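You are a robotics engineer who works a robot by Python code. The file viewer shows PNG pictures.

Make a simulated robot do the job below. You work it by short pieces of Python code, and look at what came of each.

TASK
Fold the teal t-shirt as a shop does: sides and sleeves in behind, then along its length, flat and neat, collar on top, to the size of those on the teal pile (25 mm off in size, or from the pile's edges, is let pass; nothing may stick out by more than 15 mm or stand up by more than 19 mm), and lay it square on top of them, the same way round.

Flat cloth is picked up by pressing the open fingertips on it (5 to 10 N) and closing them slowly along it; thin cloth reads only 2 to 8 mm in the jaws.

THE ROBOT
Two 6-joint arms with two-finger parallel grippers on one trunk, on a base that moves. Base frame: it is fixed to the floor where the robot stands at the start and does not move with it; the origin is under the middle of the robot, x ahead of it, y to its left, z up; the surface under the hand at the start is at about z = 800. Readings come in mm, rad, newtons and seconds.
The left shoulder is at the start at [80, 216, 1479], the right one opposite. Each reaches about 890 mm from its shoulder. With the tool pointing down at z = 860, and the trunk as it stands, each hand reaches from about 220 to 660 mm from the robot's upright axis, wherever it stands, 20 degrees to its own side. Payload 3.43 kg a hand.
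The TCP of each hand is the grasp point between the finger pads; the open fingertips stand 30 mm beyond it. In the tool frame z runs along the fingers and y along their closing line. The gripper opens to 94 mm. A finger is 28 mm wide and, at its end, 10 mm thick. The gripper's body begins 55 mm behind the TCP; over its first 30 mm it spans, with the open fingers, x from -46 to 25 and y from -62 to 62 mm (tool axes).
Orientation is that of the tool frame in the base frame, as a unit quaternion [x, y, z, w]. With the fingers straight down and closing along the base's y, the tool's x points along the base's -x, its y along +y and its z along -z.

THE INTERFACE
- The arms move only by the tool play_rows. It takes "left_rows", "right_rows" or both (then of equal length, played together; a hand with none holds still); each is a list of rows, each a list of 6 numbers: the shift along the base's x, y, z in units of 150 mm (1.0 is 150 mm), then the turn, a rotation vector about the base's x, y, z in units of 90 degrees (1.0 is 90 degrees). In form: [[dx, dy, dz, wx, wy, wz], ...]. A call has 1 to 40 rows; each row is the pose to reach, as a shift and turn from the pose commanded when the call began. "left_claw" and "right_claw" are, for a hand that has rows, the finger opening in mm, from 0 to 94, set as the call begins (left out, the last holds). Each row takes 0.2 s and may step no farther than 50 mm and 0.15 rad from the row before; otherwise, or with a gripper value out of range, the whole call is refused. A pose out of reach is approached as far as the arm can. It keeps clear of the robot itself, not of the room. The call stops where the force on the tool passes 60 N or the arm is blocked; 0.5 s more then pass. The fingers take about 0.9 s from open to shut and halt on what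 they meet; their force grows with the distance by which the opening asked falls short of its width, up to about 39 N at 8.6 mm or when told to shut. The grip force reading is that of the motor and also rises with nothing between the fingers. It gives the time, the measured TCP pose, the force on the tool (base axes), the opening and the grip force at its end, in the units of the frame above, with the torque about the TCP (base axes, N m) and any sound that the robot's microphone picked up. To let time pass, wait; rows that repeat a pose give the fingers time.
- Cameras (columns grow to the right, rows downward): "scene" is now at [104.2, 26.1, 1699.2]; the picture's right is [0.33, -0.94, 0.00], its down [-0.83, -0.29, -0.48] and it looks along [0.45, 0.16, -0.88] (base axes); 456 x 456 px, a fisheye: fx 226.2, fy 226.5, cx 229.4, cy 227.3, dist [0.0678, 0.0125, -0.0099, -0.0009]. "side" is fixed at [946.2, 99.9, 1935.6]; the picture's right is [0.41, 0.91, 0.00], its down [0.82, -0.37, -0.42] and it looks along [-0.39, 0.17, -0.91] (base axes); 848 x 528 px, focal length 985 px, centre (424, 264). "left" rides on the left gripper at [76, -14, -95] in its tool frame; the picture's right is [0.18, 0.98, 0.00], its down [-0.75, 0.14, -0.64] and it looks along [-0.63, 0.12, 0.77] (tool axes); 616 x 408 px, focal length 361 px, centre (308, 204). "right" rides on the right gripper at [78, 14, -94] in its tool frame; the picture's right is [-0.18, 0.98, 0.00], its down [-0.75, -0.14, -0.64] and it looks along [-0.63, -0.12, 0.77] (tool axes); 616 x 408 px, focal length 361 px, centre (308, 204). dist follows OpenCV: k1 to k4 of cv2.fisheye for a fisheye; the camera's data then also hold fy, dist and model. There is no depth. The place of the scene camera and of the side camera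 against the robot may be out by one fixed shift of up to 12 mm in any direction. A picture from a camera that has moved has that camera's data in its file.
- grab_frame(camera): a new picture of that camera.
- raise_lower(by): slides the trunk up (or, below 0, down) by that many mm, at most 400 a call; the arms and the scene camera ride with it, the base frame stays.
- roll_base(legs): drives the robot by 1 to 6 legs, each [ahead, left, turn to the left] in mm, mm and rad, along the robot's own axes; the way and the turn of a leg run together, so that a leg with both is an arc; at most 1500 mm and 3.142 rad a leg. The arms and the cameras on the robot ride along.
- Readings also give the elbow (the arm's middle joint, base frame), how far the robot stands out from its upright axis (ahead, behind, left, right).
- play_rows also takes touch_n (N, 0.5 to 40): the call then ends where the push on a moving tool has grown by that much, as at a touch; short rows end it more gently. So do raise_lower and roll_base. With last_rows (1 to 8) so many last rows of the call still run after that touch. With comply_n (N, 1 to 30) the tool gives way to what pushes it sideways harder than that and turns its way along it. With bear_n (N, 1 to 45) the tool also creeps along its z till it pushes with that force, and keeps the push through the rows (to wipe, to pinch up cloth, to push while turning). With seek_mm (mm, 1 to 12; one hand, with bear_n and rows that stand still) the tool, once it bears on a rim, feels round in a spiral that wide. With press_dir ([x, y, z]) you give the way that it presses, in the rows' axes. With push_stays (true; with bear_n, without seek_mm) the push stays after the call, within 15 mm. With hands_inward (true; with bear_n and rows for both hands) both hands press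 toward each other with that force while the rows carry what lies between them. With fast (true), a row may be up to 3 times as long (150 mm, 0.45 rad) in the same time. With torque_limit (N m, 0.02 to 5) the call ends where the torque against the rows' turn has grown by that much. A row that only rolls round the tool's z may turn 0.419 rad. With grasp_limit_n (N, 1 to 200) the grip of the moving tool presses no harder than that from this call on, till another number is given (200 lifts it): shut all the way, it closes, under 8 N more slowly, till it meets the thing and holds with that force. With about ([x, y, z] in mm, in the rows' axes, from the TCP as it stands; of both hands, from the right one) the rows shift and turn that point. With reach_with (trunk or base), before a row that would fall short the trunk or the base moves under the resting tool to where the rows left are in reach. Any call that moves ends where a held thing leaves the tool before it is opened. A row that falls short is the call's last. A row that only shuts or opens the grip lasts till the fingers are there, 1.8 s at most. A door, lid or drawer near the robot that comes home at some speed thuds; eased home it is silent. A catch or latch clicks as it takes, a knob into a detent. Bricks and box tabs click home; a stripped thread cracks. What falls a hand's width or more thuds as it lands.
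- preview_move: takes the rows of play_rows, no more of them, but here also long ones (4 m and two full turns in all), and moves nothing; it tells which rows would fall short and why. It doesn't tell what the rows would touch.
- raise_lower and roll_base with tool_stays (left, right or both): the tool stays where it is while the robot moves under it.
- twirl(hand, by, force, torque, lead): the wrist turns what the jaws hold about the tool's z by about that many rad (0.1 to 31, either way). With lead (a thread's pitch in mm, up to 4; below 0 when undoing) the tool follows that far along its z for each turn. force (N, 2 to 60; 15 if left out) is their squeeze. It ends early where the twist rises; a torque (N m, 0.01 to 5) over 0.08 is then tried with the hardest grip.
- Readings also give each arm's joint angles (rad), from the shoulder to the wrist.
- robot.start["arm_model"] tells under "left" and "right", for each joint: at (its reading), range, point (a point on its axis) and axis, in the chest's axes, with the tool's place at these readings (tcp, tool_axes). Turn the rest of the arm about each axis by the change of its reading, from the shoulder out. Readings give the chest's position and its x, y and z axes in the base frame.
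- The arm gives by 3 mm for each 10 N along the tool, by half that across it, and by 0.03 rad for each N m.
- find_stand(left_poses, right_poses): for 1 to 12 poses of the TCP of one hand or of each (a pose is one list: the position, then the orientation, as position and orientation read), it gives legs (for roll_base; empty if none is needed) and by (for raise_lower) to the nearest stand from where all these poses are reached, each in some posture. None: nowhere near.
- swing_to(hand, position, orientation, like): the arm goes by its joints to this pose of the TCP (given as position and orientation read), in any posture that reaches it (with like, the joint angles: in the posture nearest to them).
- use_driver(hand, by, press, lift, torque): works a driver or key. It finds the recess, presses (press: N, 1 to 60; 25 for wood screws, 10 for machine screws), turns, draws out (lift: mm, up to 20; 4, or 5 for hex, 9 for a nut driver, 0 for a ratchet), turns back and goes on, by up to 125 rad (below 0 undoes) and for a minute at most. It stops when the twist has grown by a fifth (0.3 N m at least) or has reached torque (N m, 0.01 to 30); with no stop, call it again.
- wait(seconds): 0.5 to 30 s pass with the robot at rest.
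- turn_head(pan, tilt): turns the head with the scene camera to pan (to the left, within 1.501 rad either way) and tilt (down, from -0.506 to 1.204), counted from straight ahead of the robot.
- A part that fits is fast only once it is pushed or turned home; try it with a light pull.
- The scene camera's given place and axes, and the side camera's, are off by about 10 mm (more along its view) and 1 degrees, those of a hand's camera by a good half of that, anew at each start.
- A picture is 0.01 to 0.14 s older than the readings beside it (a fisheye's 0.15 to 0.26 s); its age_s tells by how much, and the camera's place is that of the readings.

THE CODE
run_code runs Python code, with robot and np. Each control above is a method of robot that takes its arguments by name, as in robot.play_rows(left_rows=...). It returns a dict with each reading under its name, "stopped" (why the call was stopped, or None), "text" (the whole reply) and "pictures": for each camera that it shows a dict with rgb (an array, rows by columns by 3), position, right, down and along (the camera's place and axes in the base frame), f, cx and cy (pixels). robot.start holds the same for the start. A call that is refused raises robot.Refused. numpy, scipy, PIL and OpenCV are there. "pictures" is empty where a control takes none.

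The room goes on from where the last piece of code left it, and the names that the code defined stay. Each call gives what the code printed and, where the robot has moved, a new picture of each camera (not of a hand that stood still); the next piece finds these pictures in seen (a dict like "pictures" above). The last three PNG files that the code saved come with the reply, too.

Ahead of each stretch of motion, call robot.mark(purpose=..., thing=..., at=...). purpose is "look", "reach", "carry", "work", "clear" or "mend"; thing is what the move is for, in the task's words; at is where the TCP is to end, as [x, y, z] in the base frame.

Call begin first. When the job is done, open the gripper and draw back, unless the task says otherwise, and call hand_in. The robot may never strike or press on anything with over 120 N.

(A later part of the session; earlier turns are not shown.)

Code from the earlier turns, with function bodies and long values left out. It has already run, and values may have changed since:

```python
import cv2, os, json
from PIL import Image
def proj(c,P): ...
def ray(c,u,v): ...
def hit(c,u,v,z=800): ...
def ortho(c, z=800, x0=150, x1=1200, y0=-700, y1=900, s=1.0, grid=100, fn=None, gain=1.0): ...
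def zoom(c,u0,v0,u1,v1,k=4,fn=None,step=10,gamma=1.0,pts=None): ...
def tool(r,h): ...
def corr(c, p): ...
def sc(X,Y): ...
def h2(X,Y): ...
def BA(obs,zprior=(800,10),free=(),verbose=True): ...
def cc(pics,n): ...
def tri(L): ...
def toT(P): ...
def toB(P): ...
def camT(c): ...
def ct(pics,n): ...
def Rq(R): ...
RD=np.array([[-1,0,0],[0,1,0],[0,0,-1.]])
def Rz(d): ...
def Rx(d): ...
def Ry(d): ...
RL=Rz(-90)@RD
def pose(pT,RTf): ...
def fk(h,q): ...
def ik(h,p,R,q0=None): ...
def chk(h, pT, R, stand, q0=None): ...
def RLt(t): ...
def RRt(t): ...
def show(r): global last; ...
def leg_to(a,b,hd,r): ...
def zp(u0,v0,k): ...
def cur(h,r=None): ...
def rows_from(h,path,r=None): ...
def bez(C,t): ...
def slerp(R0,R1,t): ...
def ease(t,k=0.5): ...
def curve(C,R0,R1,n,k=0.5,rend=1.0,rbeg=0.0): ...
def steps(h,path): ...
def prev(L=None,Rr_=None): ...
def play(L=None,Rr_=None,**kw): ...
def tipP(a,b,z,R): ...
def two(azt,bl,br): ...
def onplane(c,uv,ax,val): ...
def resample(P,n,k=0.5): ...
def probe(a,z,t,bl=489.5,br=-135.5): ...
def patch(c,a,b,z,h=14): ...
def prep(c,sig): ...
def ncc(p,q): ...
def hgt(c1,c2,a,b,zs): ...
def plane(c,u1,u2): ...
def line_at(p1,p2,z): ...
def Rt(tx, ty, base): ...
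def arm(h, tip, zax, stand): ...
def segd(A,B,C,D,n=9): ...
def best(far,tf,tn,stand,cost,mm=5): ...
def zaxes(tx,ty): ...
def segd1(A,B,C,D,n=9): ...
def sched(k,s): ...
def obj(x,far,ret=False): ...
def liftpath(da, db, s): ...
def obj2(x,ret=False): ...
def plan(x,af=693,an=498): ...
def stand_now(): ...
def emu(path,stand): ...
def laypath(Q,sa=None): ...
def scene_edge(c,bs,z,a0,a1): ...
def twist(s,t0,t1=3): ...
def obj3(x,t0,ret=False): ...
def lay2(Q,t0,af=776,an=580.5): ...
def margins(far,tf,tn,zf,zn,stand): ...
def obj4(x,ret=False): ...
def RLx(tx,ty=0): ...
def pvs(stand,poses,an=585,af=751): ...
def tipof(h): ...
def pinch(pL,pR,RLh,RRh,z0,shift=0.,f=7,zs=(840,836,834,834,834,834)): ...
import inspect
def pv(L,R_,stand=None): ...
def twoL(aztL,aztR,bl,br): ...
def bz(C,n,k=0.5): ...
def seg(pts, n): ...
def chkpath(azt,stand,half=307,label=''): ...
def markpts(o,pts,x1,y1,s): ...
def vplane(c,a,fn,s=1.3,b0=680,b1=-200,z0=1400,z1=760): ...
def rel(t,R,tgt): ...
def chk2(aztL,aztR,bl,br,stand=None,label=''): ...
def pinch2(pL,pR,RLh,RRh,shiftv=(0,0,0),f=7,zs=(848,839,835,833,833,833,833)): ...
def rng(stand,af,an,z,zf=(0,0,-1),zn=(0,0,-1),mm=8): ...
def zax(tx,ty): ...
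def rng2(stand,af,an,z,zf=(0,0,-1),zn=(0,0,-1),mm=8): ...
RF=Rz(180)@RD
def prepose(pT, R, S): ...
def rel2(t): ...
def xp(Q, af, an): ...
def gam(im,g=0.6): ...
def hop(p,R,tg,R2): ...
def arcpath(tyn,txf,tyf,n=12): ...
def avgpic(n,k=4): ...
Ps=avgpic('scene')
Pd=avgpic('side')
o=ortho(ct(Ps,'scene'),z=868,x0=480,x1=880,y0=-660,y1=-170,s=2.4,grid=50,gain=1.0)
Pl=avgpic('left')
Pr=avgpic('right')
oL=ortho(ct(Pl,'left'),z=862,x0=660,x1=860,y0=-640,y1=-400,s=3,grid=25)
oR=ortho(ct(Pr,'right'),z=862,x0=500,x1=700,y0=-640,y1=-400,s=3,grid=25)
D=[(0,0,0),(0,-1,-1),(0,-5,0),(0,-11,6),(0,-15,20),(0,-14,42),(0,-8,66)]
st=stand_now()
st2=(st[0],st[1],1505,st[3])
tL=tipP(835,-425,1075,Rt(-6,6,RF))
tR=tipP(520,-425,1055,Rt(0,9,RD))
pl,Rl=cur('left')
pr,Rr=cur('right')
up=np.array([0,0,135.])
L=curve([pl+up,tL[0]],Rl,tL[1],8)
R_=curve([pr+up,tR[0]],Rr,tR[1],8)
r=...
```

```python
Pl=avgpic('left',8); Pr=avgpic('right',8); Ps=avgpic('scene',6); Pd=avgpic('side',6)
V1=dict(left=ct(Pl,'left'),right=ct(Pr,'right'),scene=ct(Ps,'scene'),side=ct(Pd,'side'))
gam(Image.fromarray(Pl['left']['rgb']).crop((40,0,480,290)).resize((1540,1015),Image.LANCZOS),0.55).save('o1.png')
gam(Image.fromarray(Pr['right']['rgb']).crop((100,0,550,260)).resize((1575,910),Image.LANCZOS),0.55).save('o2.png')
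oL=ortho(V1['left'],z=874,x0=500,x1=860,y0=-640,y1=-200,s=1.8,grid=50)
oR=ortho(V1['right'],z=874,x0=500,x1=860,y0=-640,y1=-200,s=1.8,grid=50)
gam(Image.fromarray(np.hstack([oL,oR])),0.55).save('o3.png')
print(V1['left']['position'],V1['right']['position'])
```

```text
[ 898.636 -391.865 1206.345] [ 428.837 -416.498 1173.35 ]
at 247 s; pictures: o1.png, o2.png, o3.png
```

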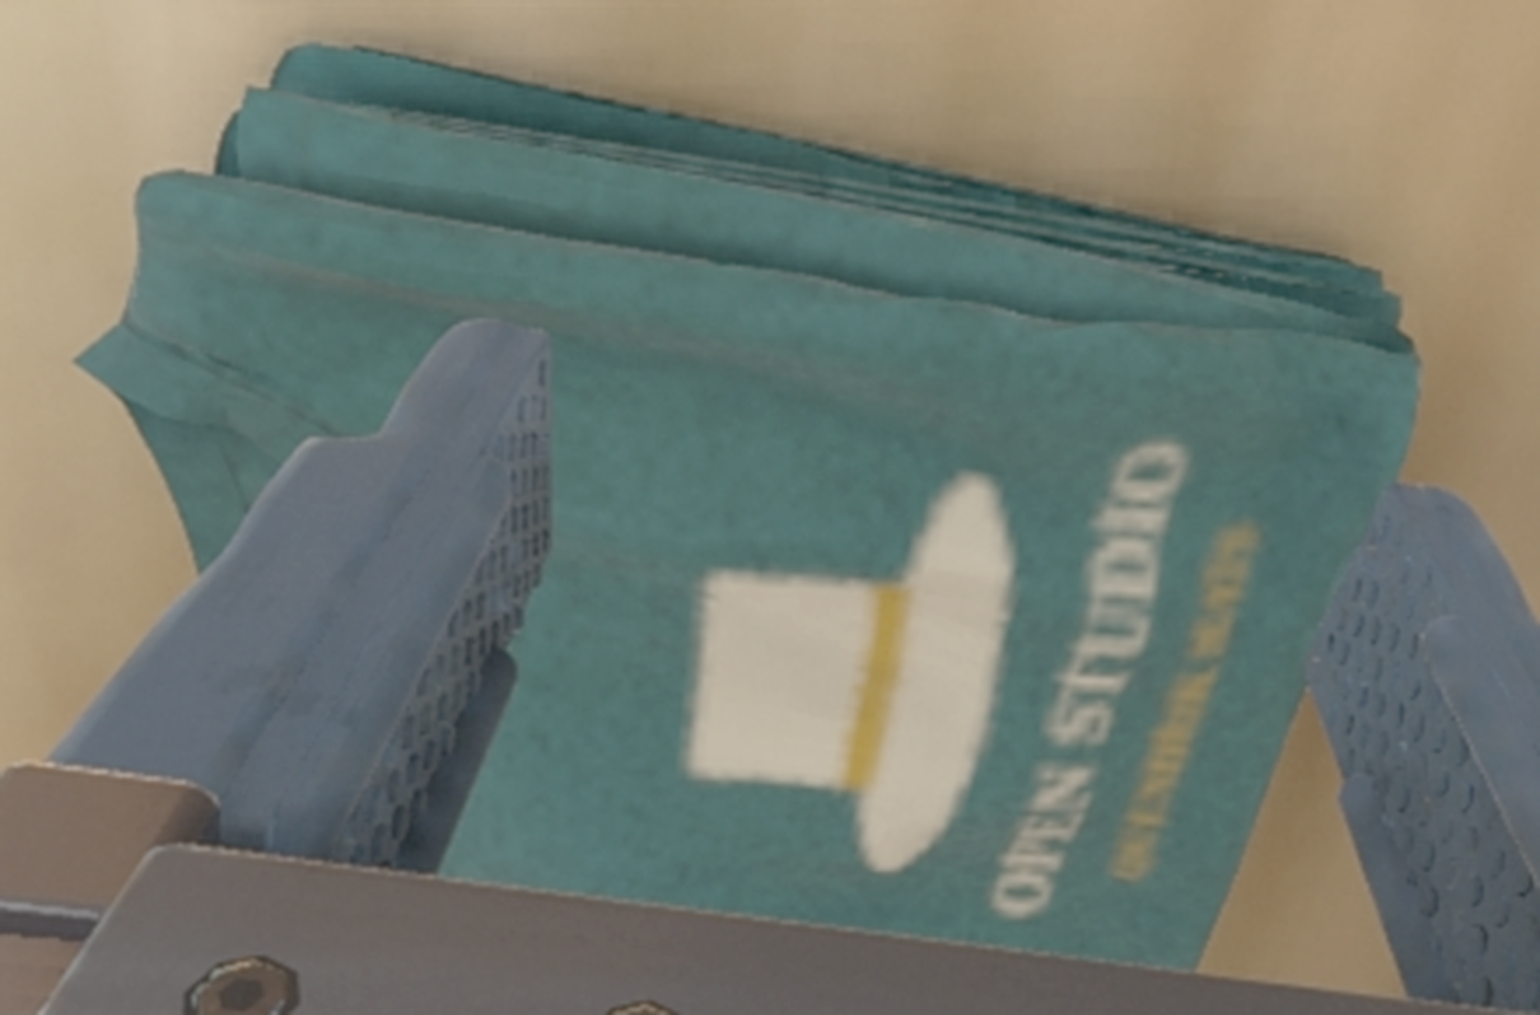

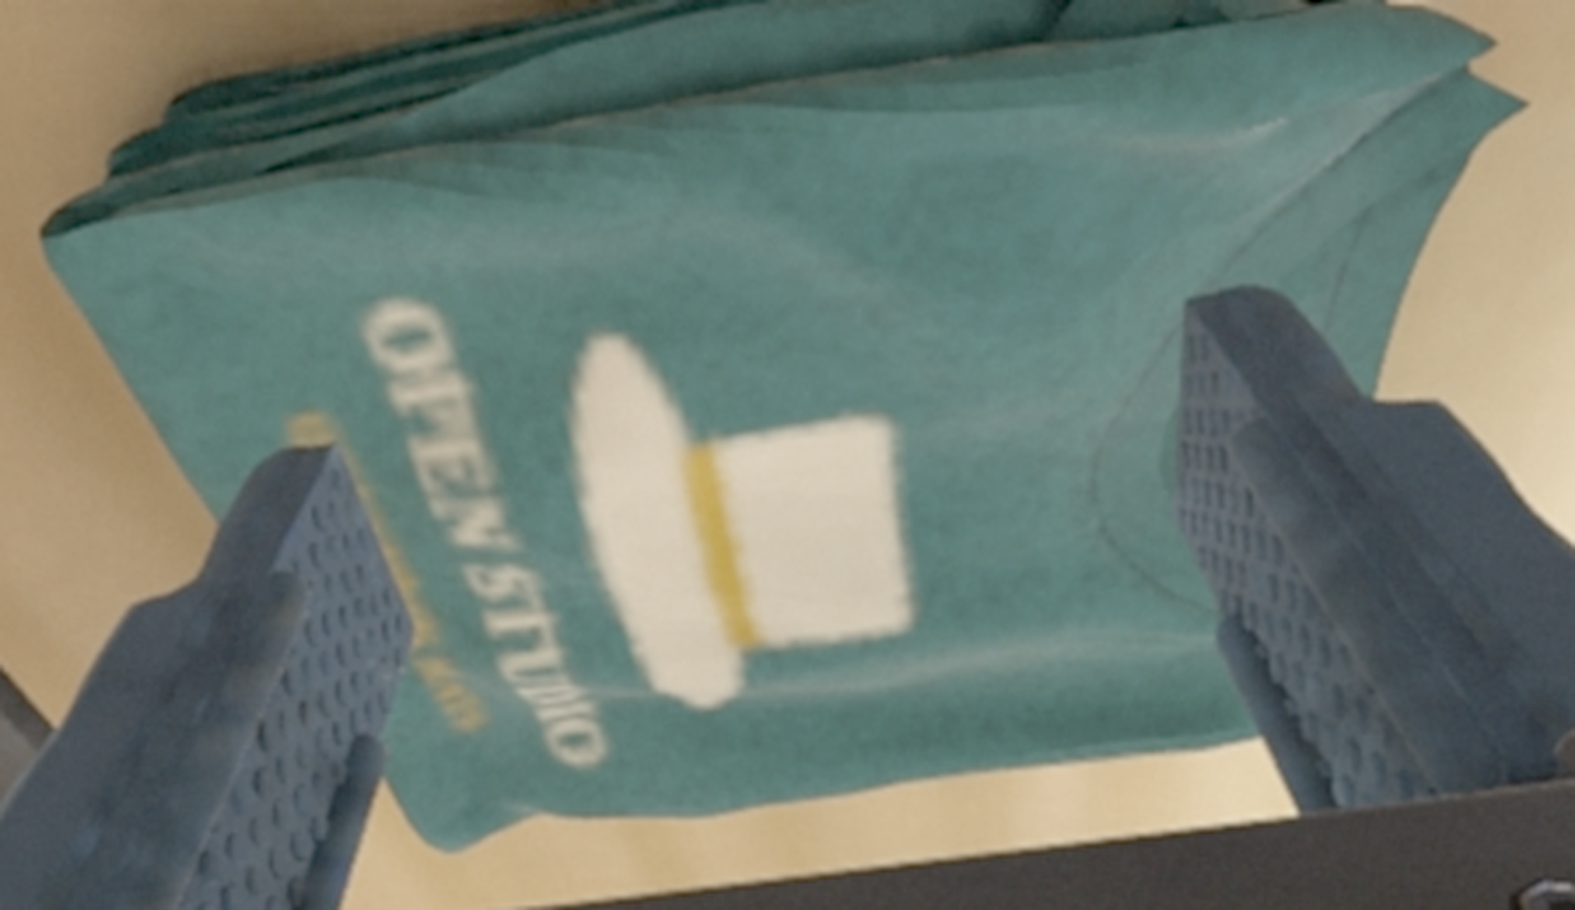

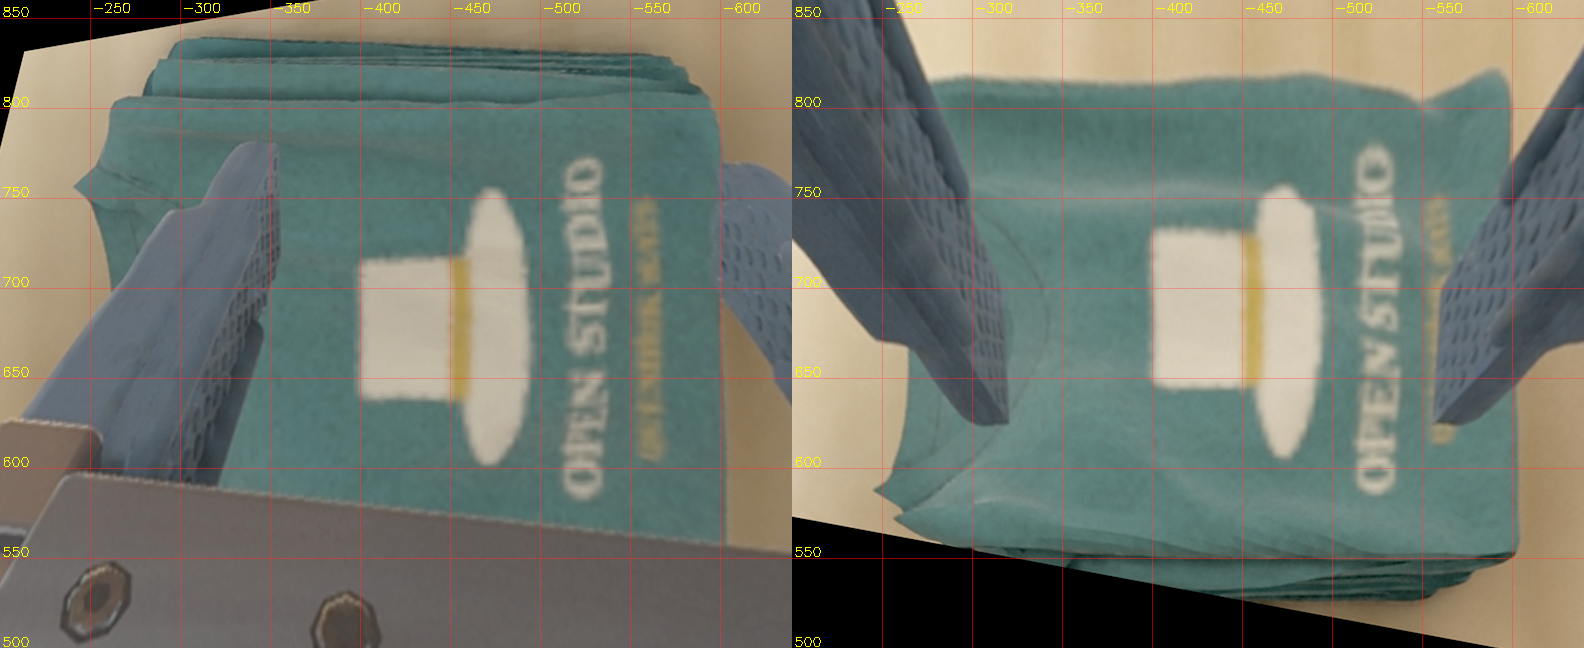

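```python
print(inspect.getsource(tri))
def tri2(obs):
    A=np.zeros((3,3)); B=np.zeros(3); rays=[]
    for c,u,v in obs:
        d=ray(c,u,v); d=d/np.linalg.norm(d); M=np.eye(3)-np.outer(d,d); A+=M; B+=M@c['position']; rays.append((c['position'],M))
    X=np.linalg.solve(A,B); return X.round(1),[round(float(np.linalg.norm(M@(X-p))),1) for p,M in rays]
print('near shoulder',tri2([(V1['side'],43.0,492.7),(V1['right'],527.2,11.6)]))
print('near peak',tri2([(V1['side'],83.1,507.8),(V1['right'],536.1,29.0)]))
gam(Image.fromarray(V1['scene']['rgb']).crop((170,195,260,295)).resize((990,1100),Image.BICUBIC),0.5).save('o1.png')
# plane sweep
from scipy.ndimage import gaussian_filter as gf
def hp(o):
    g=np.log(o.astype(float).sum(2)+10); return gf(g,0.8)-gf(g,5)
zs=np.arange(855,915,1.0); sc=[]
for z in zs:
    A=hp(ortho(V1['left'],z=z,x0=520,x1=840,y0=-620,y1=-220,s=1.0,grid=0)); B=hp(ortho(V1['right'],z=z,x0=520,x1=840,y0=-620,y1=-220,s=1.0,grid=0))
    sc.append(gf(A*B,7)/np.sqrt(gf(A*A,7)*gf(B*B,7)+1e-12))
sc=np.array(sc); zi=zs[sc.argmax(0)]; q=sc.max(0)
import matplotlib; matplotlib.use('Agg'); import matplotlib.pyplot as plt
plt.figure(figsize=(12,8)); plt.imshow(np.where(q>0.35,zi,np.nan),extent=(-220,-620,520,840),cmap='turbo',vmin=860,vmax=905); plt.colorbar(); plt.savefig('o2.png',dpi=100); plt.close()
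```

```text
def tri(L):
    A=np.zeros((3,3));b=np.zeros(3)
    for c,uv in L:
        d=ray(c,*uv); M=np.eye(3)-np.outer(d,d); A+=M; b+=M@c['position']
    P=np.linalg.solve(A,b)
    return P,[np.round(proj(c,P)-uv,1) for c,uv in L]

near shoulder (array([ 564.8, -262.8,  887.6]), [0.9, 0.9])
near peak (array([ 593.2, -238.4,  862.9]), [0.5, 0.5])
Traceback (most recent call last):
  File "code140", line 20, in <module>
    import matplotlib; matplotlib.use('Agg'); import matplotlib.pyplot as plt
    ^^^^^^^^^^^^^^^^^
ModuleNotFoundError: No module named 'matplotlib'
at 247 s; pictures: o1.png
```

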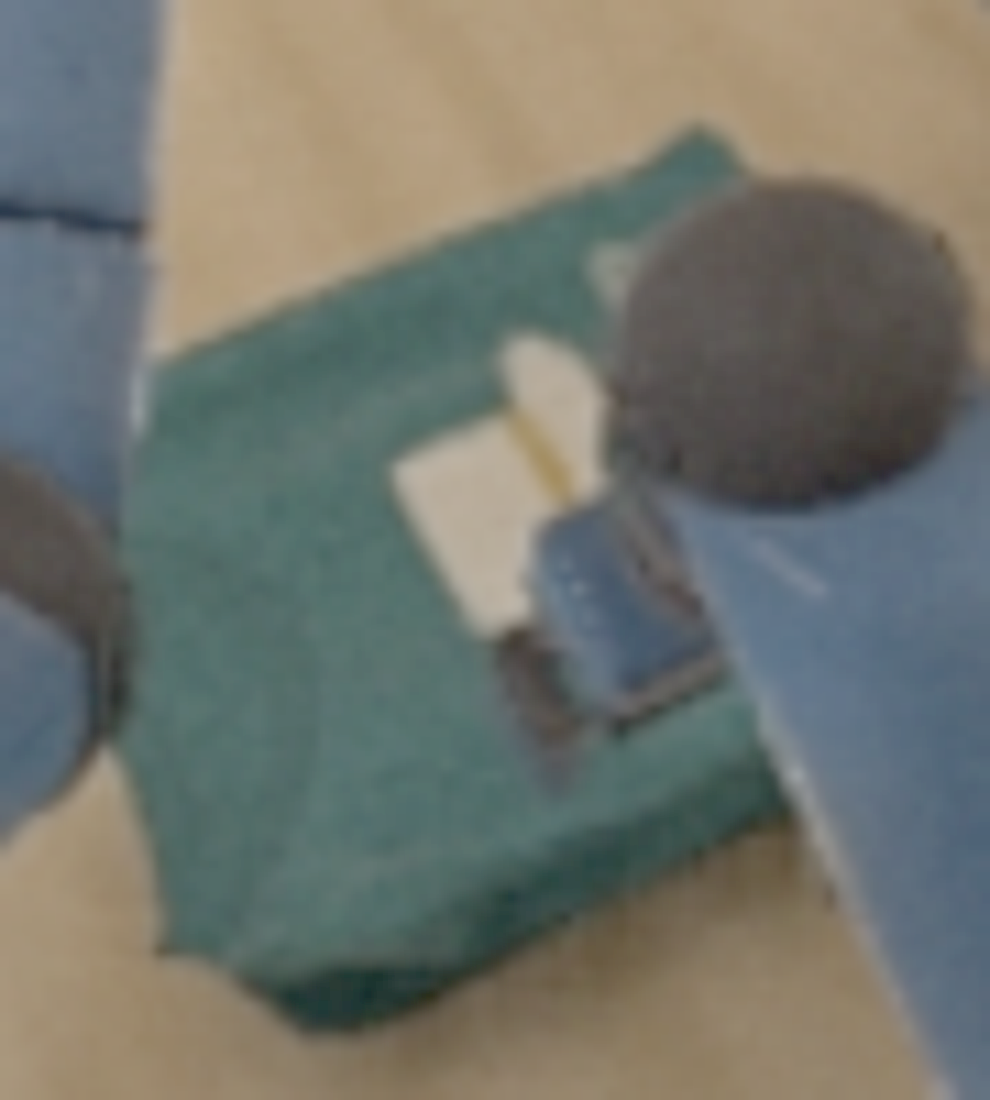

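```python
def hmap(zi,q,thr,x1,y1,fn,s=3,vmin=858,vmax=905):
    v=np.clip((zi-vmin)/(vmax-vmin),0,1); im=cv2.applyColorMap((v*255).astype(np.uint8),cv2.COLORMAP_TURBO)[...,::-1].copy(); im[q<thr]=128
    im=cv2.resize(im,None,fx=s,fy=s,interpolation=cv2.INTER_NEAREST)
    for i in range(10,zi.shape[0],20):
        for j in range(10,zi.shape[1],20):
            if q[i,j]>=thr: cv2.putText(im,str(int(zi[i,j]-858)),(j*s-10,i*s+5),0,0.5,(0,0,0),1)
    for i in range(0,zi.shape[0],40): cv2.putText(im,str(x1-i),(0,i*s+10),0,0.4,(255,255,255),1)
    for j in range(40,zi.shape[1],40): cv2.putText(im,str(y1-j),(j*s-12,10),0,0.4,(255,255,255),1)
    Image.fromarray(im).save(fn)
hmap(zi,q,0.35,840,-220,'o2.png')
```

```text
at 247 s; pictures: o2.png
```

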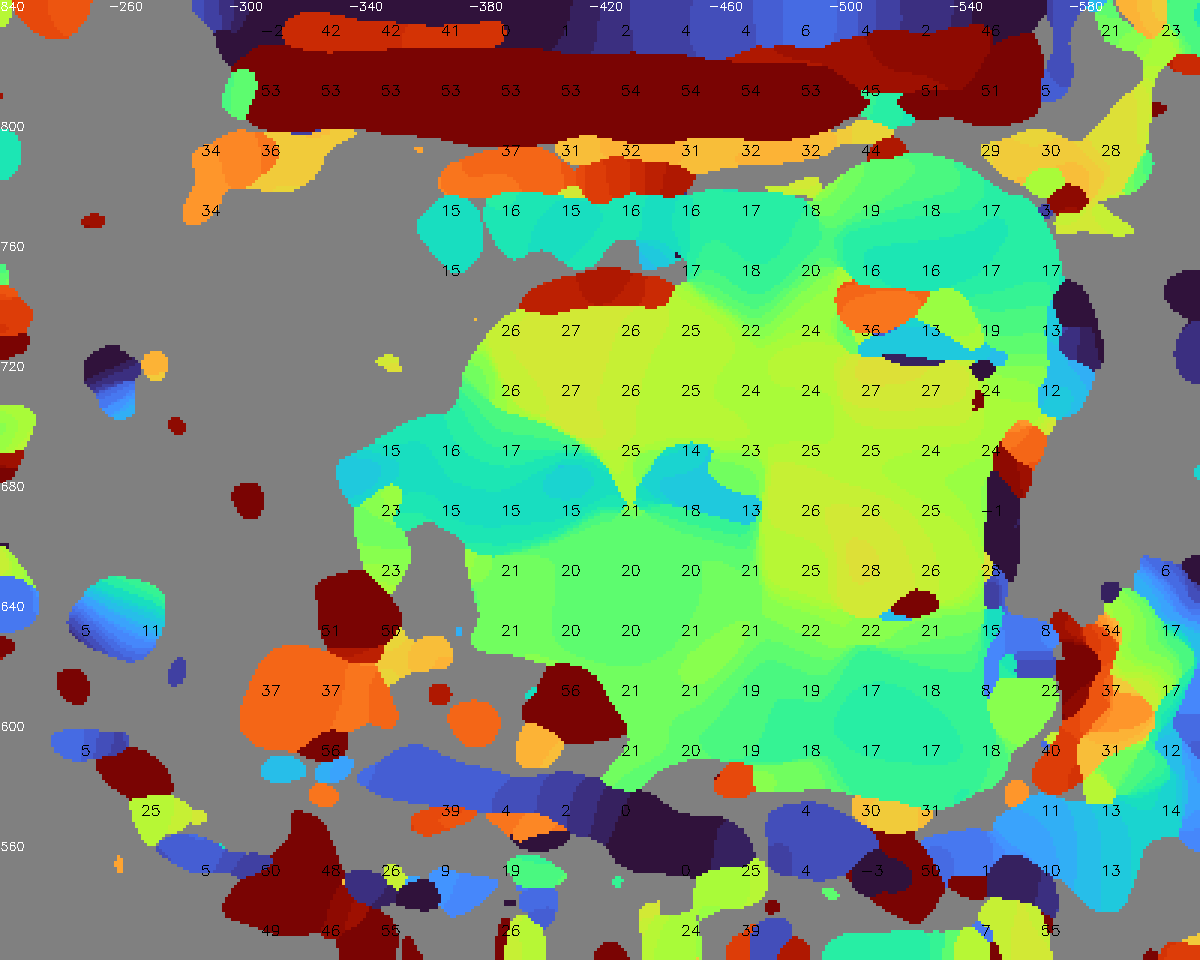

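```python
pl,Rl=cur('left'); pr,Rr=cur('right')
tR=(np.array([432,-400,921.]),Rt(0,63,RD)); tL=tipP(650,-300,1060,Rt(-6,10,RF))
R_=curve([pr,pr+[-50,10,-20],tR[0]],Rr,tR[1],12); L=curve([pl,tL[0]],Rl,tL[1],12)
print(steps('left',L),steps('right',R_))
r=pv(L,R_)
```

```text
[23.39   0.006] [22.438  0.079]
every row is in reach
at 247 s; pictures: scene, side
```

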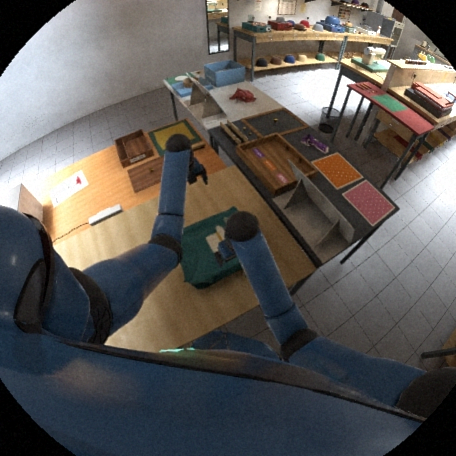

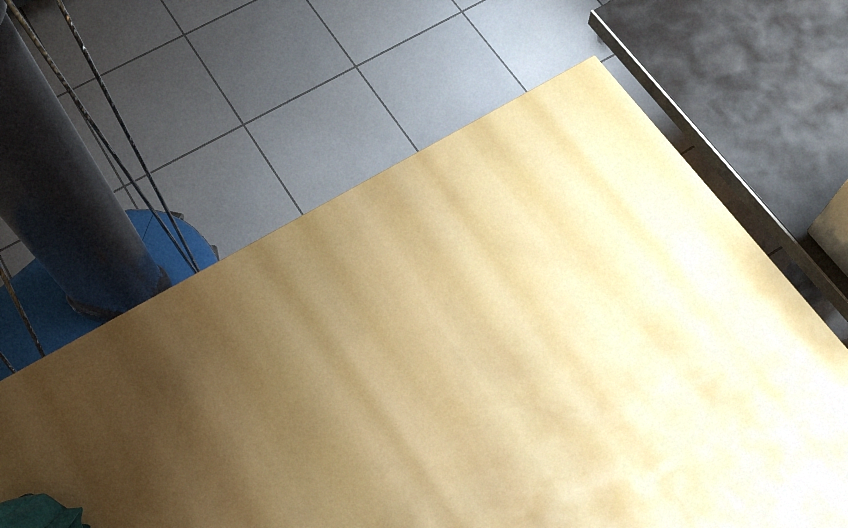

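```python
robot.mark(purpose='look',thing='folded teal t-shirt on the pile (flatness)',at=list(map(float,toB(tR[0]))))
r=play(L,R_)
Pl=avgpic('left',8); Pr=avgpic('right',8); Ps=avgpic('scene',6)
V2=dict(left=ct(Pl,'left'),right=ct(Pr,'right'),scene=ct(Ps,'scene'))
print(V2['left']['position'],V2['right']['position'])
def sideview(c,a,fn,s=3.5,b0=-200,b1=-640,z0=930,z1=790,g=0.5):
    bs=np.arange(b0,b1,-1/s); zs=np.arange(z0,z1,-1/s)
    Zz,Bb=np.meshgrid(zs,bs,indexing='ij')
    uv=proj(c,np.stack([np.full_like(Zz,a),Bb,Zz],-1)).astype(np.float32)
    o=cv2.remap(np.ascontiguousarray(c['rgb']),uv[...,0],uv[...,1],cv2.INTER_CUBIC)
    o=(255*(o/255.)**g).astype(np.uint8); ov=o.copy()
    for z in range(800,930,10):
        y=int((z0-z)*s); cv2.line(ov,(0,y),(o.shape[1] if z%20==0 else 30,y),(255,0,0),1); cv2.putText(o,str(z),(2,y-2),0,0.45,(255,255,0),1); cv2.putText(ov,str(z),(2,y-2),0,0.45,(255,255,0),1)
    for b in range(-250,-640,-50):
        x=int((b0-b)*s); cv2.line(ov,(x,0),(x,20),(255,0,0),1); cv2.putText(o,str(b),(x+2,14),0,0.45,(255,255,0),1); cv2.putText(ov,str(b),(x+2,14),0,0.45,(255,255,0),1)
    Image.fromarray(cv2.addWeighted(o,0.7,ov,0.3,0)).save(fn)
sideview(V2['right'],555,'o1.png')
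o=ortho(V2['left'],z=878,x0=490,x1=720,y0=-560,y1=-200,s=3.5,grid=50); gam(Image.fromarray(o),0.55).save('o2.png')
o=ortho(V2['scene'],z=874,x0=480,x1=880,y0=-660,y1=-170,s=2.2,grid=50); gam(Image.fromarray(o),0.55).save('o3.png')
```

```text
t 250.7 stopped None
left T [ 645.1 -297.4 1089.7] zax [ 0.18 -0.1  -0.98] F [-0.3 -0.4 -1.3] gap 93.6 grip 0.1 q [0.215, -0.093, 0.0, 2.269, -0.014, -1.97, -2.56]
right T [ 431.3 -399.4  921.4] zax [ 0.9  -0.   -0.45] F [ 0.2 -0.3 -1.5] gap 94.0 grip 0.0 q [-0.92, -0.379, 0.0, 1.607, -0.744, -0.166, 0.794]
base T [ 159.5 -210.9] head -45.64 chest z 1504.6
[ 703.455 -267.414 1195.805] [ 309.119 -389.571  900.82 ]
at 251 s; pictures: scene, right, left, side, o1.png, o2.png, o3.png
```

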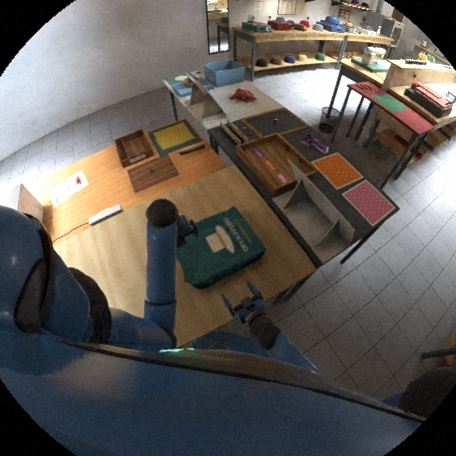

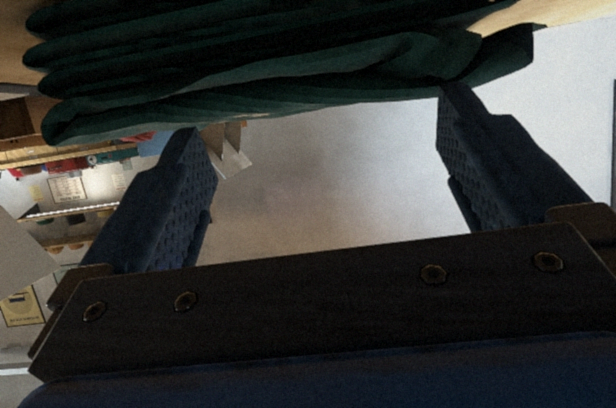

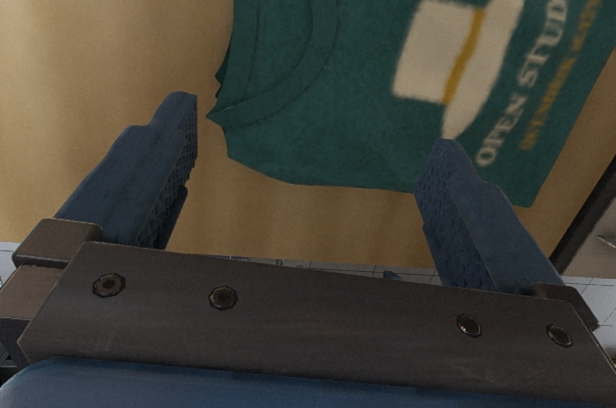

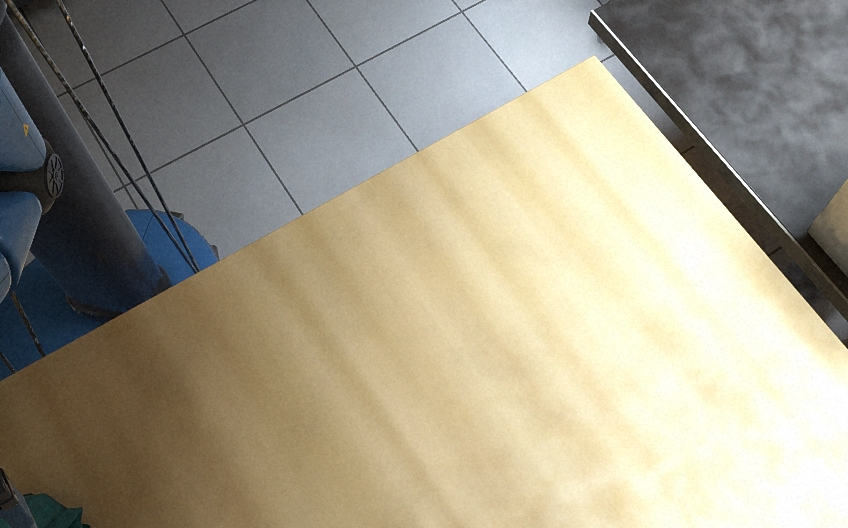

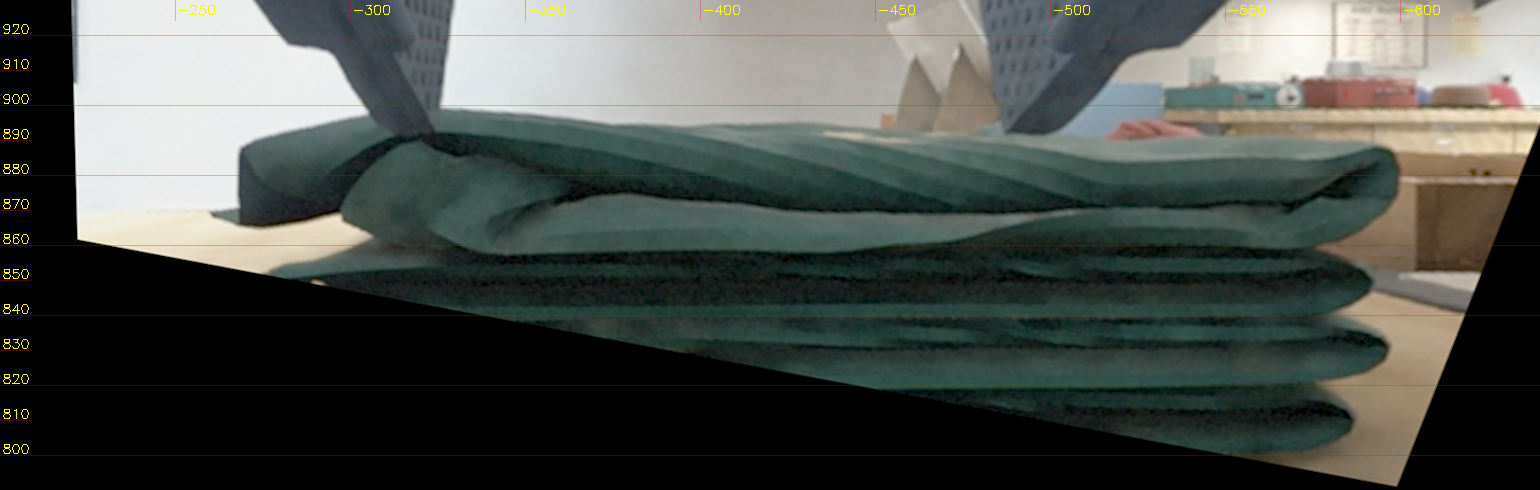

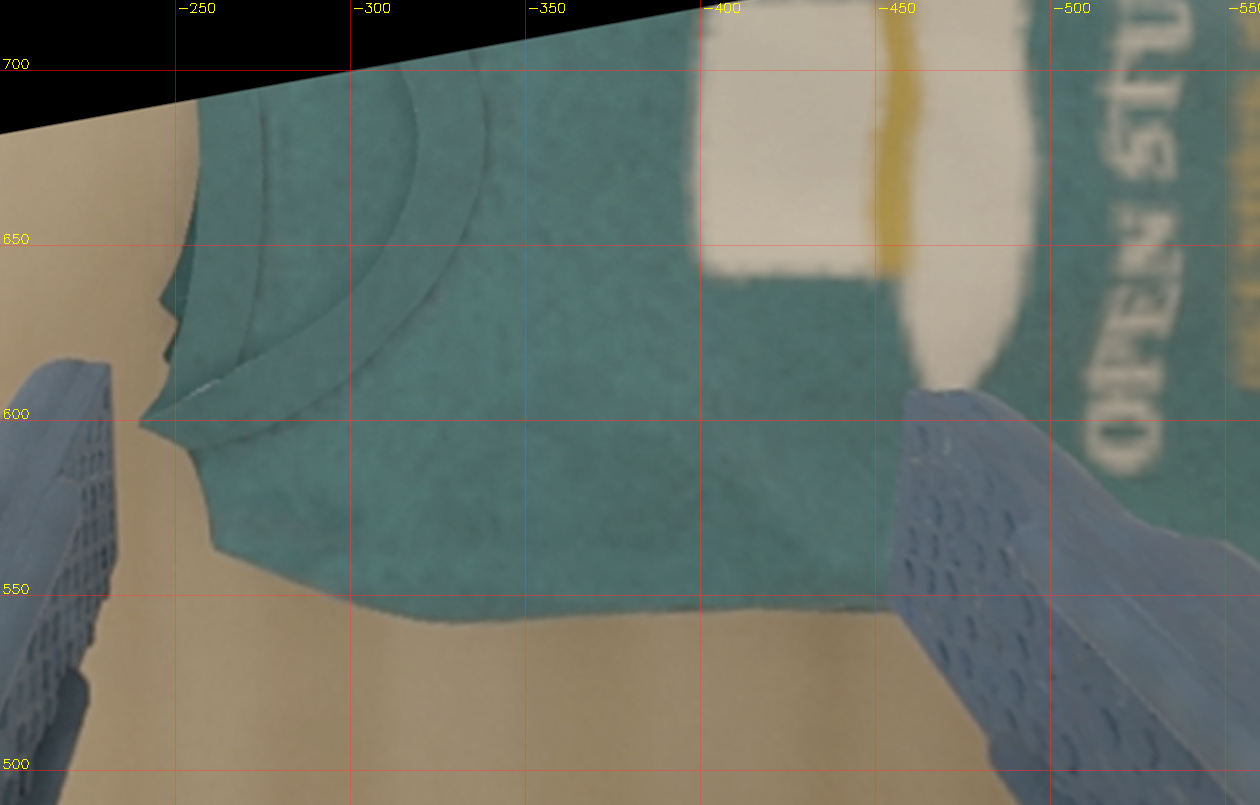

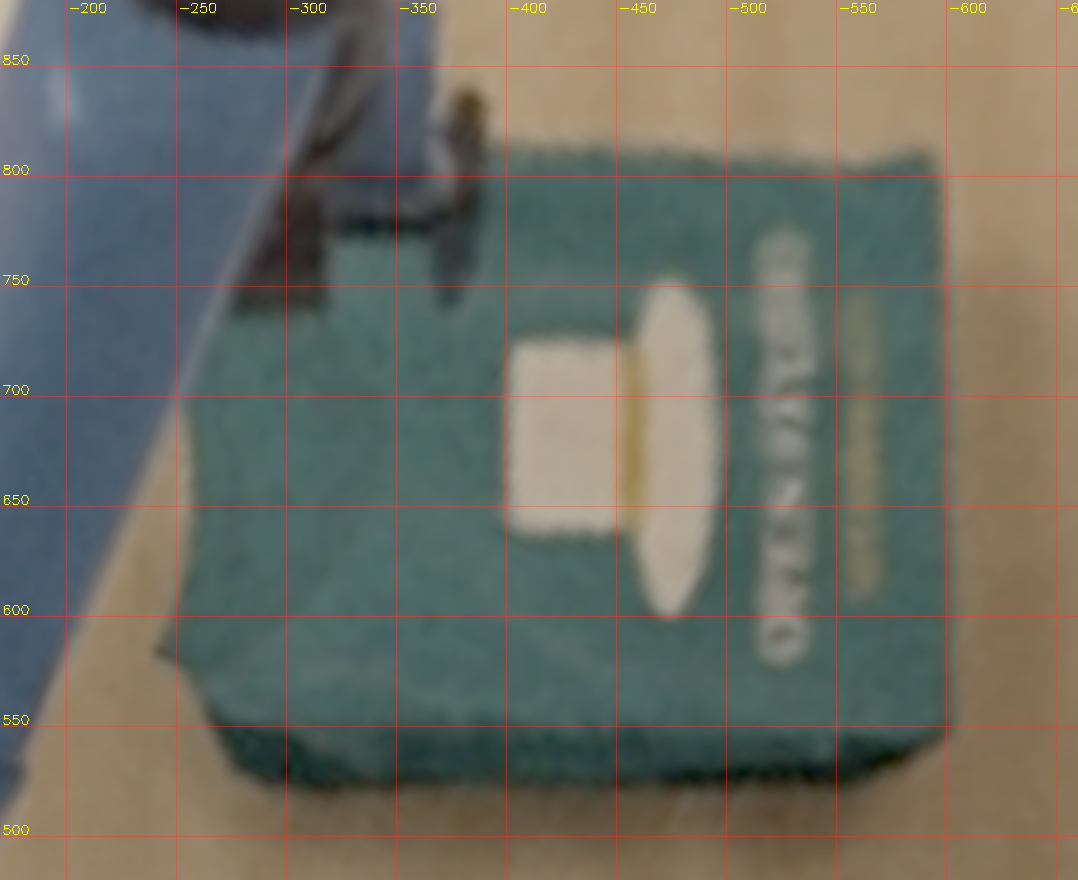

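```python
pl,Rl=cur('left')
for tx in (-55,-60,-65):
    Rg=Rt(tx,0,RL); tL=tipP(548,-222,897,Rg)
    L=curve([pl,pl+[-40,110,-30],tL[0]+[0,40,60],tL[0]],Rl,Rg,16,rend=0.9)
    G=[tipP(545,-270,880,Rg),tipP(543,-312,873,Rg),tipP(543,-275,873,Rg)]
    print(tx,steps('left',L))
    r=robot.preview_move(left_rows=rows_from('left',L+G)); print(r['text'][:600])
```

```text
-55 [20.757  0.126]
left hand would fall short: row 6, 7, 8, 9, 10, 11, 12, 13, 14, 15, 16, 17, 18, 19 (row 6: the arm would meet the robot's body; short by 14.0 mm and 0.087 rad; the last pose is in reach with the trunk moved by -700.0 mm; with reach_with the robot looks for a place from which the rows are in reach)
-60 [20.968  0.129]
left hand would fall short: row 6, 7, 8, 9, 10, 11, 12, 13, 14, 15, 16, 17, 18, 19 (row 6: the arm would meet the robot's body; short by 15.0 mm and 0.087 rad; the last pose is in reach with the trunk moved by -750.0 mm; with reach_with the robot looks for a place from which the rows are in reach)
-65 [21.175  0.132]
left hand would fall short: row 6, 7, 8, 9, 10, 11, 12, 13, 14, 15, 16, 17, 18, 19 (row 6: the arm would meet the robot's body; short by 15.0 mm and 0.087 rad; the last pose is in reach with the trunk moved by -750.0 mm; with reach_with the robot looks for a place from which the rows are in reach)
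at 251 s; pictures: scene, side
```

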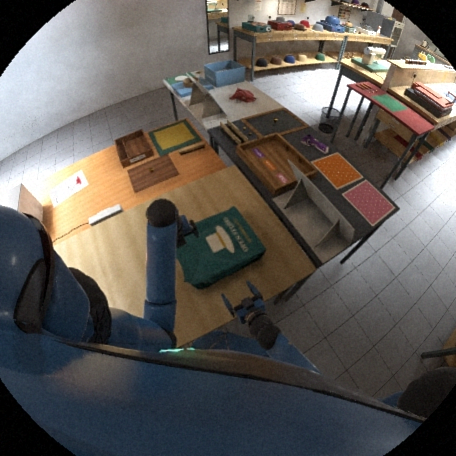

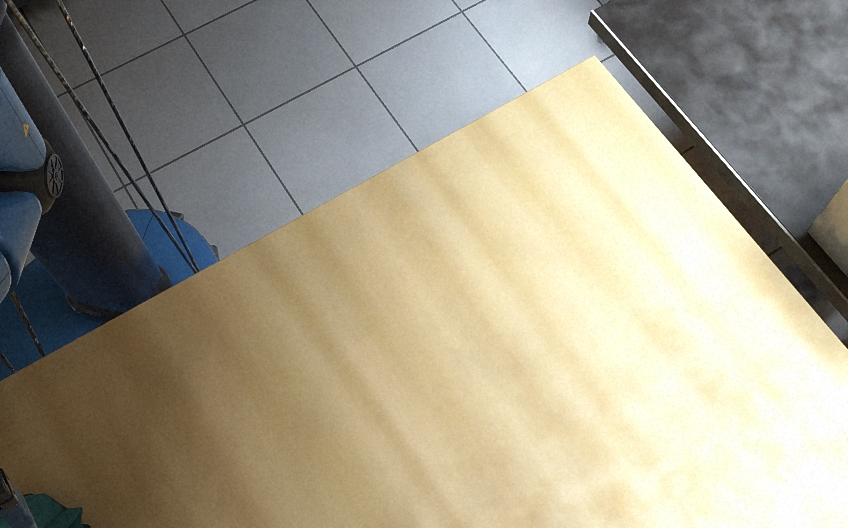

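```python
st=stand_now()
Rg=Rt(-60,0,RL)
for a_,b_ in [(80,-211),(40,-211),(0,-211),(60,-120),(100,-60)]:
    S=(a_,b_,st[2],st[3]); d=np.array([a_-st[0],b_-st[1],0])
    p0=pl+d; tL=tipP(548,-222,897,Rg)
    L=curve([p0,p0+[20,60,-30],tL[0]+[0,30,60],tL[0]],Rl,Rg,16,rend=0.9)+[tipP(545,-270,880,Rg),tipP(543,-312,873,Rg),tipP(543,-275,873,Rg)]
    pr,Rr=cur('right'); tR=(np.array([425,-320,922.]),Rt(0,65,RD))
    R_=curve([pr+d,tR[0]],Rr,tR[1],16)+[tR]*3
    print(S); pv(L,R_,S)
```

```text
(80, -211, 1504.6, -45.64332714009509)
right hand would fall short: row 10, 11, 12, 13, 14, 15, 16, 17, 18, 19 (row 10: the arm would meet the robot's body; short by 7.0 mm and 0.0 rad; no clear posture reaches the last pose from here; it does with the base 0.0 mm ahead and 100.0 to the left; it does with the tool turned by [0.052, 0.192, 0.175] rad about the base axes; with reach_with the robot looks for a place from which the rows are in reach)
(40, -211, 1504.6, -45.64332714009509)
right hand would fall short: row 12, 13, 14, 15, 16, 17, 18, 19 (row 12: the arm would meet the robot's body; short by 7.0 mm and 0.0 rad; no clear posture reaches the last pose from here; it does with the base 0.0 mm ahead and 100.0 to the left; it does with the tool turned by [0.052, 0.192, 0.175] rad about the base axes; with reach_with the robot looks for a place from which the rows are in reach)
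(0, -211, 1504.6, -45.64332714009509)
right hand would fall short: row 11, 12, 13, 14, 15, 16, 17, 18, 19 (row 11: the arm would meet the robot's body; short by 10.0 mm and 0.0 rad; no clear posture reaches the last pose from here; it does with the base 0.0 mm ahead and 100.0 to the left; it does with the tool turned by [0.052, 0.192, 0.175] rad about the base axes; with reach_with the robot looks for a place from which the rows are in reach)
(60, -120, 1504.6, -45.64332714009509)
every row is in reach
(100, -60, 1504.6, -45.64332714009509)
every row is in reach
at 251 s; pictures: scene, side
```

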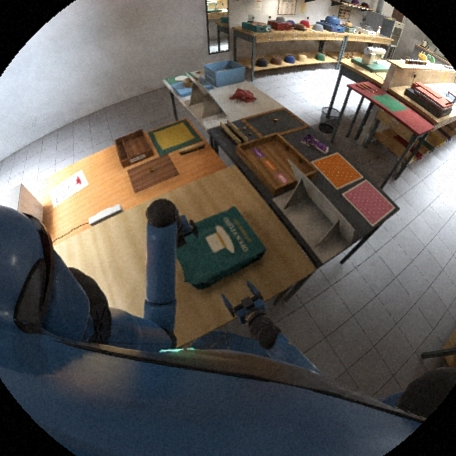

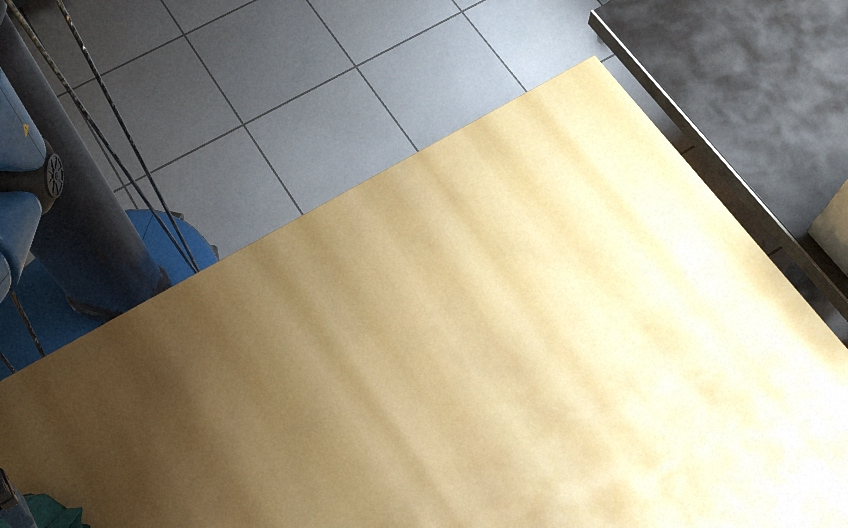

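```python
robot.mark(purpose='mend',thing="teal t-shirt (kinked hem corner)",at=list(map(float,toB(tipP(548,-222,897,Rg)[0]))))
r=robot.roll_base(legs=[leg_to(62,-115,-45.6,last)]); show(r)
p0,Rl=cur('left'); pr,Rr=cur('right')
tL=tipP(548,-222,897,Rg); tR=(np.array([425,-330,922.]),Rt(0,65,RD))
L=curve([p0,p0+[10,40,-30],tL[0]+[0,30,60],tL[0]],Rl,Rg,16,rend=0.9); R_=curve([pr,tR[0]],Rr,tR[1],16)
print(steps('left',L),steps('right',R_))
r=pv(L,R_)
if 'every row' in r['text']: r=play(L,R_,left_claw=60)
```

```text
t 252.6 stopped None
left T [ 546.7 -200.7 1091. ] zax [ 0.18 -0.1  -0.98] F [ 0.8 -0.2  0. ] gap 93.6 grip 0.0 q [0.215, -0.093, 0.0, 2.271, -0.014, -1.972, -2.559]
right T [ 333.7 -303.5  921.8] zax [ 0.9  -0.   -0.44] F [-1.4 -0.8 -1. ] gap 94.0 grip 0.1 q [-0.916, -0.379, 0.0, 1.606, -0.738, -0.166, 0.789]
base T [  63.5 -118.4] head -45.53 chest z 1504.6
[15.993  0.129] [7.403 0.002]
every row is in reach
t 256.7 stopped None
left T [ 549.8 -197.8  910.8] zax [-0.   -0.87 -0.5 ] F [-2.1 -0.5 -1.1] gap 59.5 grip 0.1 q [0.815, -0.148, 0.0, 1.422, 1.065, -1.443, -1.84]
right T [ 427.  -330.7  920.6] zax [ 0.9  -0.   -0.43] F [-1.8 -0.6 -1.5] gap 94.0 grip 0.0 q [-0.784, -0.145, 0.0, 1.405, 0.068, -0.129, -0.073]
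base T [  64.  -118.8] head -45.53 chest z 1504.6
at 257 s; pictures: scene, right, left, side
```

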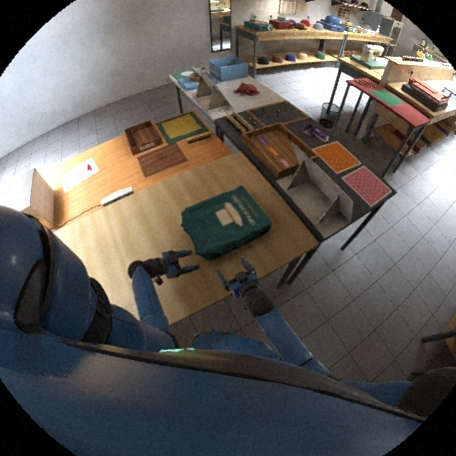

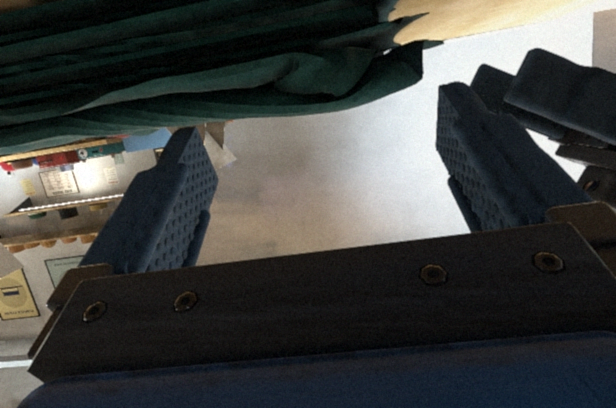

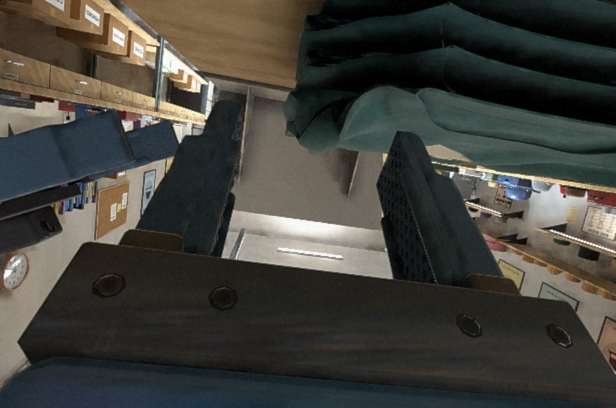

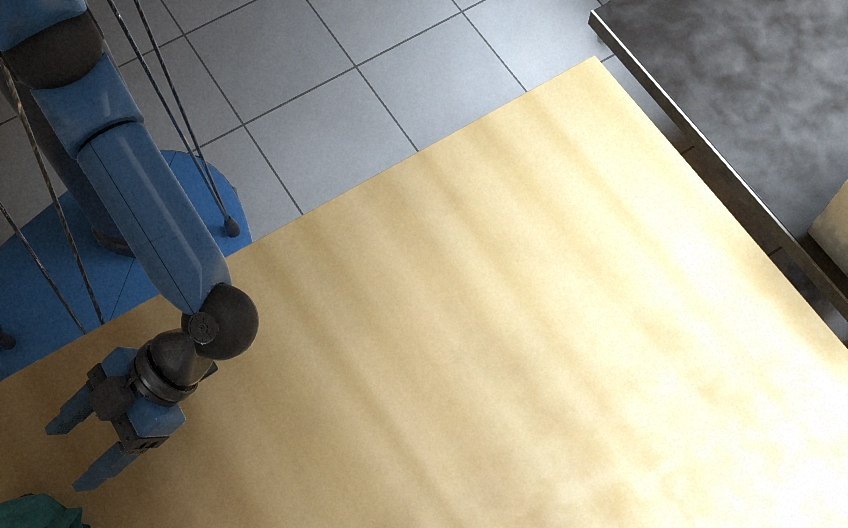

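```python
Pl=avgpic('left',10); Pr=avgpic('right',10); Ps=avgpic('scene',6)
V3=dict(left=ct(Pl,'left'),right=ct(Pr,'right'),scene=ct(Ps,'scene'))
print(V3['left']['position'],V3['right']['position'])
def endview(c,b,fn,s=4.5,a0=840,a1=510,z0=930,z1=800,g=0.5):
    As=np.arange(a0,a1,-1/s); zs=np.arange(z0,z1,-1/s)
    Zz,Aa=np.meshgrid(zs,As,indexing='ij')
    uv=proj(c,np.stack([Aa,np.full_like(Zz,b),Zz],-1)).astype(np.float32)
    o=cv2.remap(np.ascontiguousarray(c['rgb']),uv[...,0],uv[...,1],cv2.INTER_CUBIC)
    o=(255*(o/255.)**g).astype(np.uint8); ov=o.copy()
    for z in range(800,930,10):
        y=int((z0-z)*s); cv2.line(ov,(0,y),(o.shape[1],y),(255,0,0),1)
        for im in (o,ov): cv2.putText(im,str(z),(2,y-2),0,0.45,(255,255,0),1)
    for a in range(520,840,10 if s>6 else 20):
        x=int((a0-a)*s); cv2.line(ov,(x,0),(x,o.shape[0]),(255,0,0),1)
        for im in (o,ov): cv2.putText(im,str(a),(x+2,14),0,0.45,(255,255,0),1)
    Image.fromarray(cv2.addWeighted(o,0.8,ov,0.2,0)).save(fn)
endview(V3['left'],-297,'o1.png')
endview(V3['left'],-297,'o2.png',s=10,a0=630,a1=520,z0=915,z1=835,g=0.45)
sideview(V3['right'],542,'o3.png',s=8,b0=-230,b1=-420,z0=915,z1=835,g=0.42)
```

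```text
[532.838 -75.59  893.251] [ 305.362 -321.197  897.553]
at 257 s; pictures: o1.png, o2.png, o3.png
```

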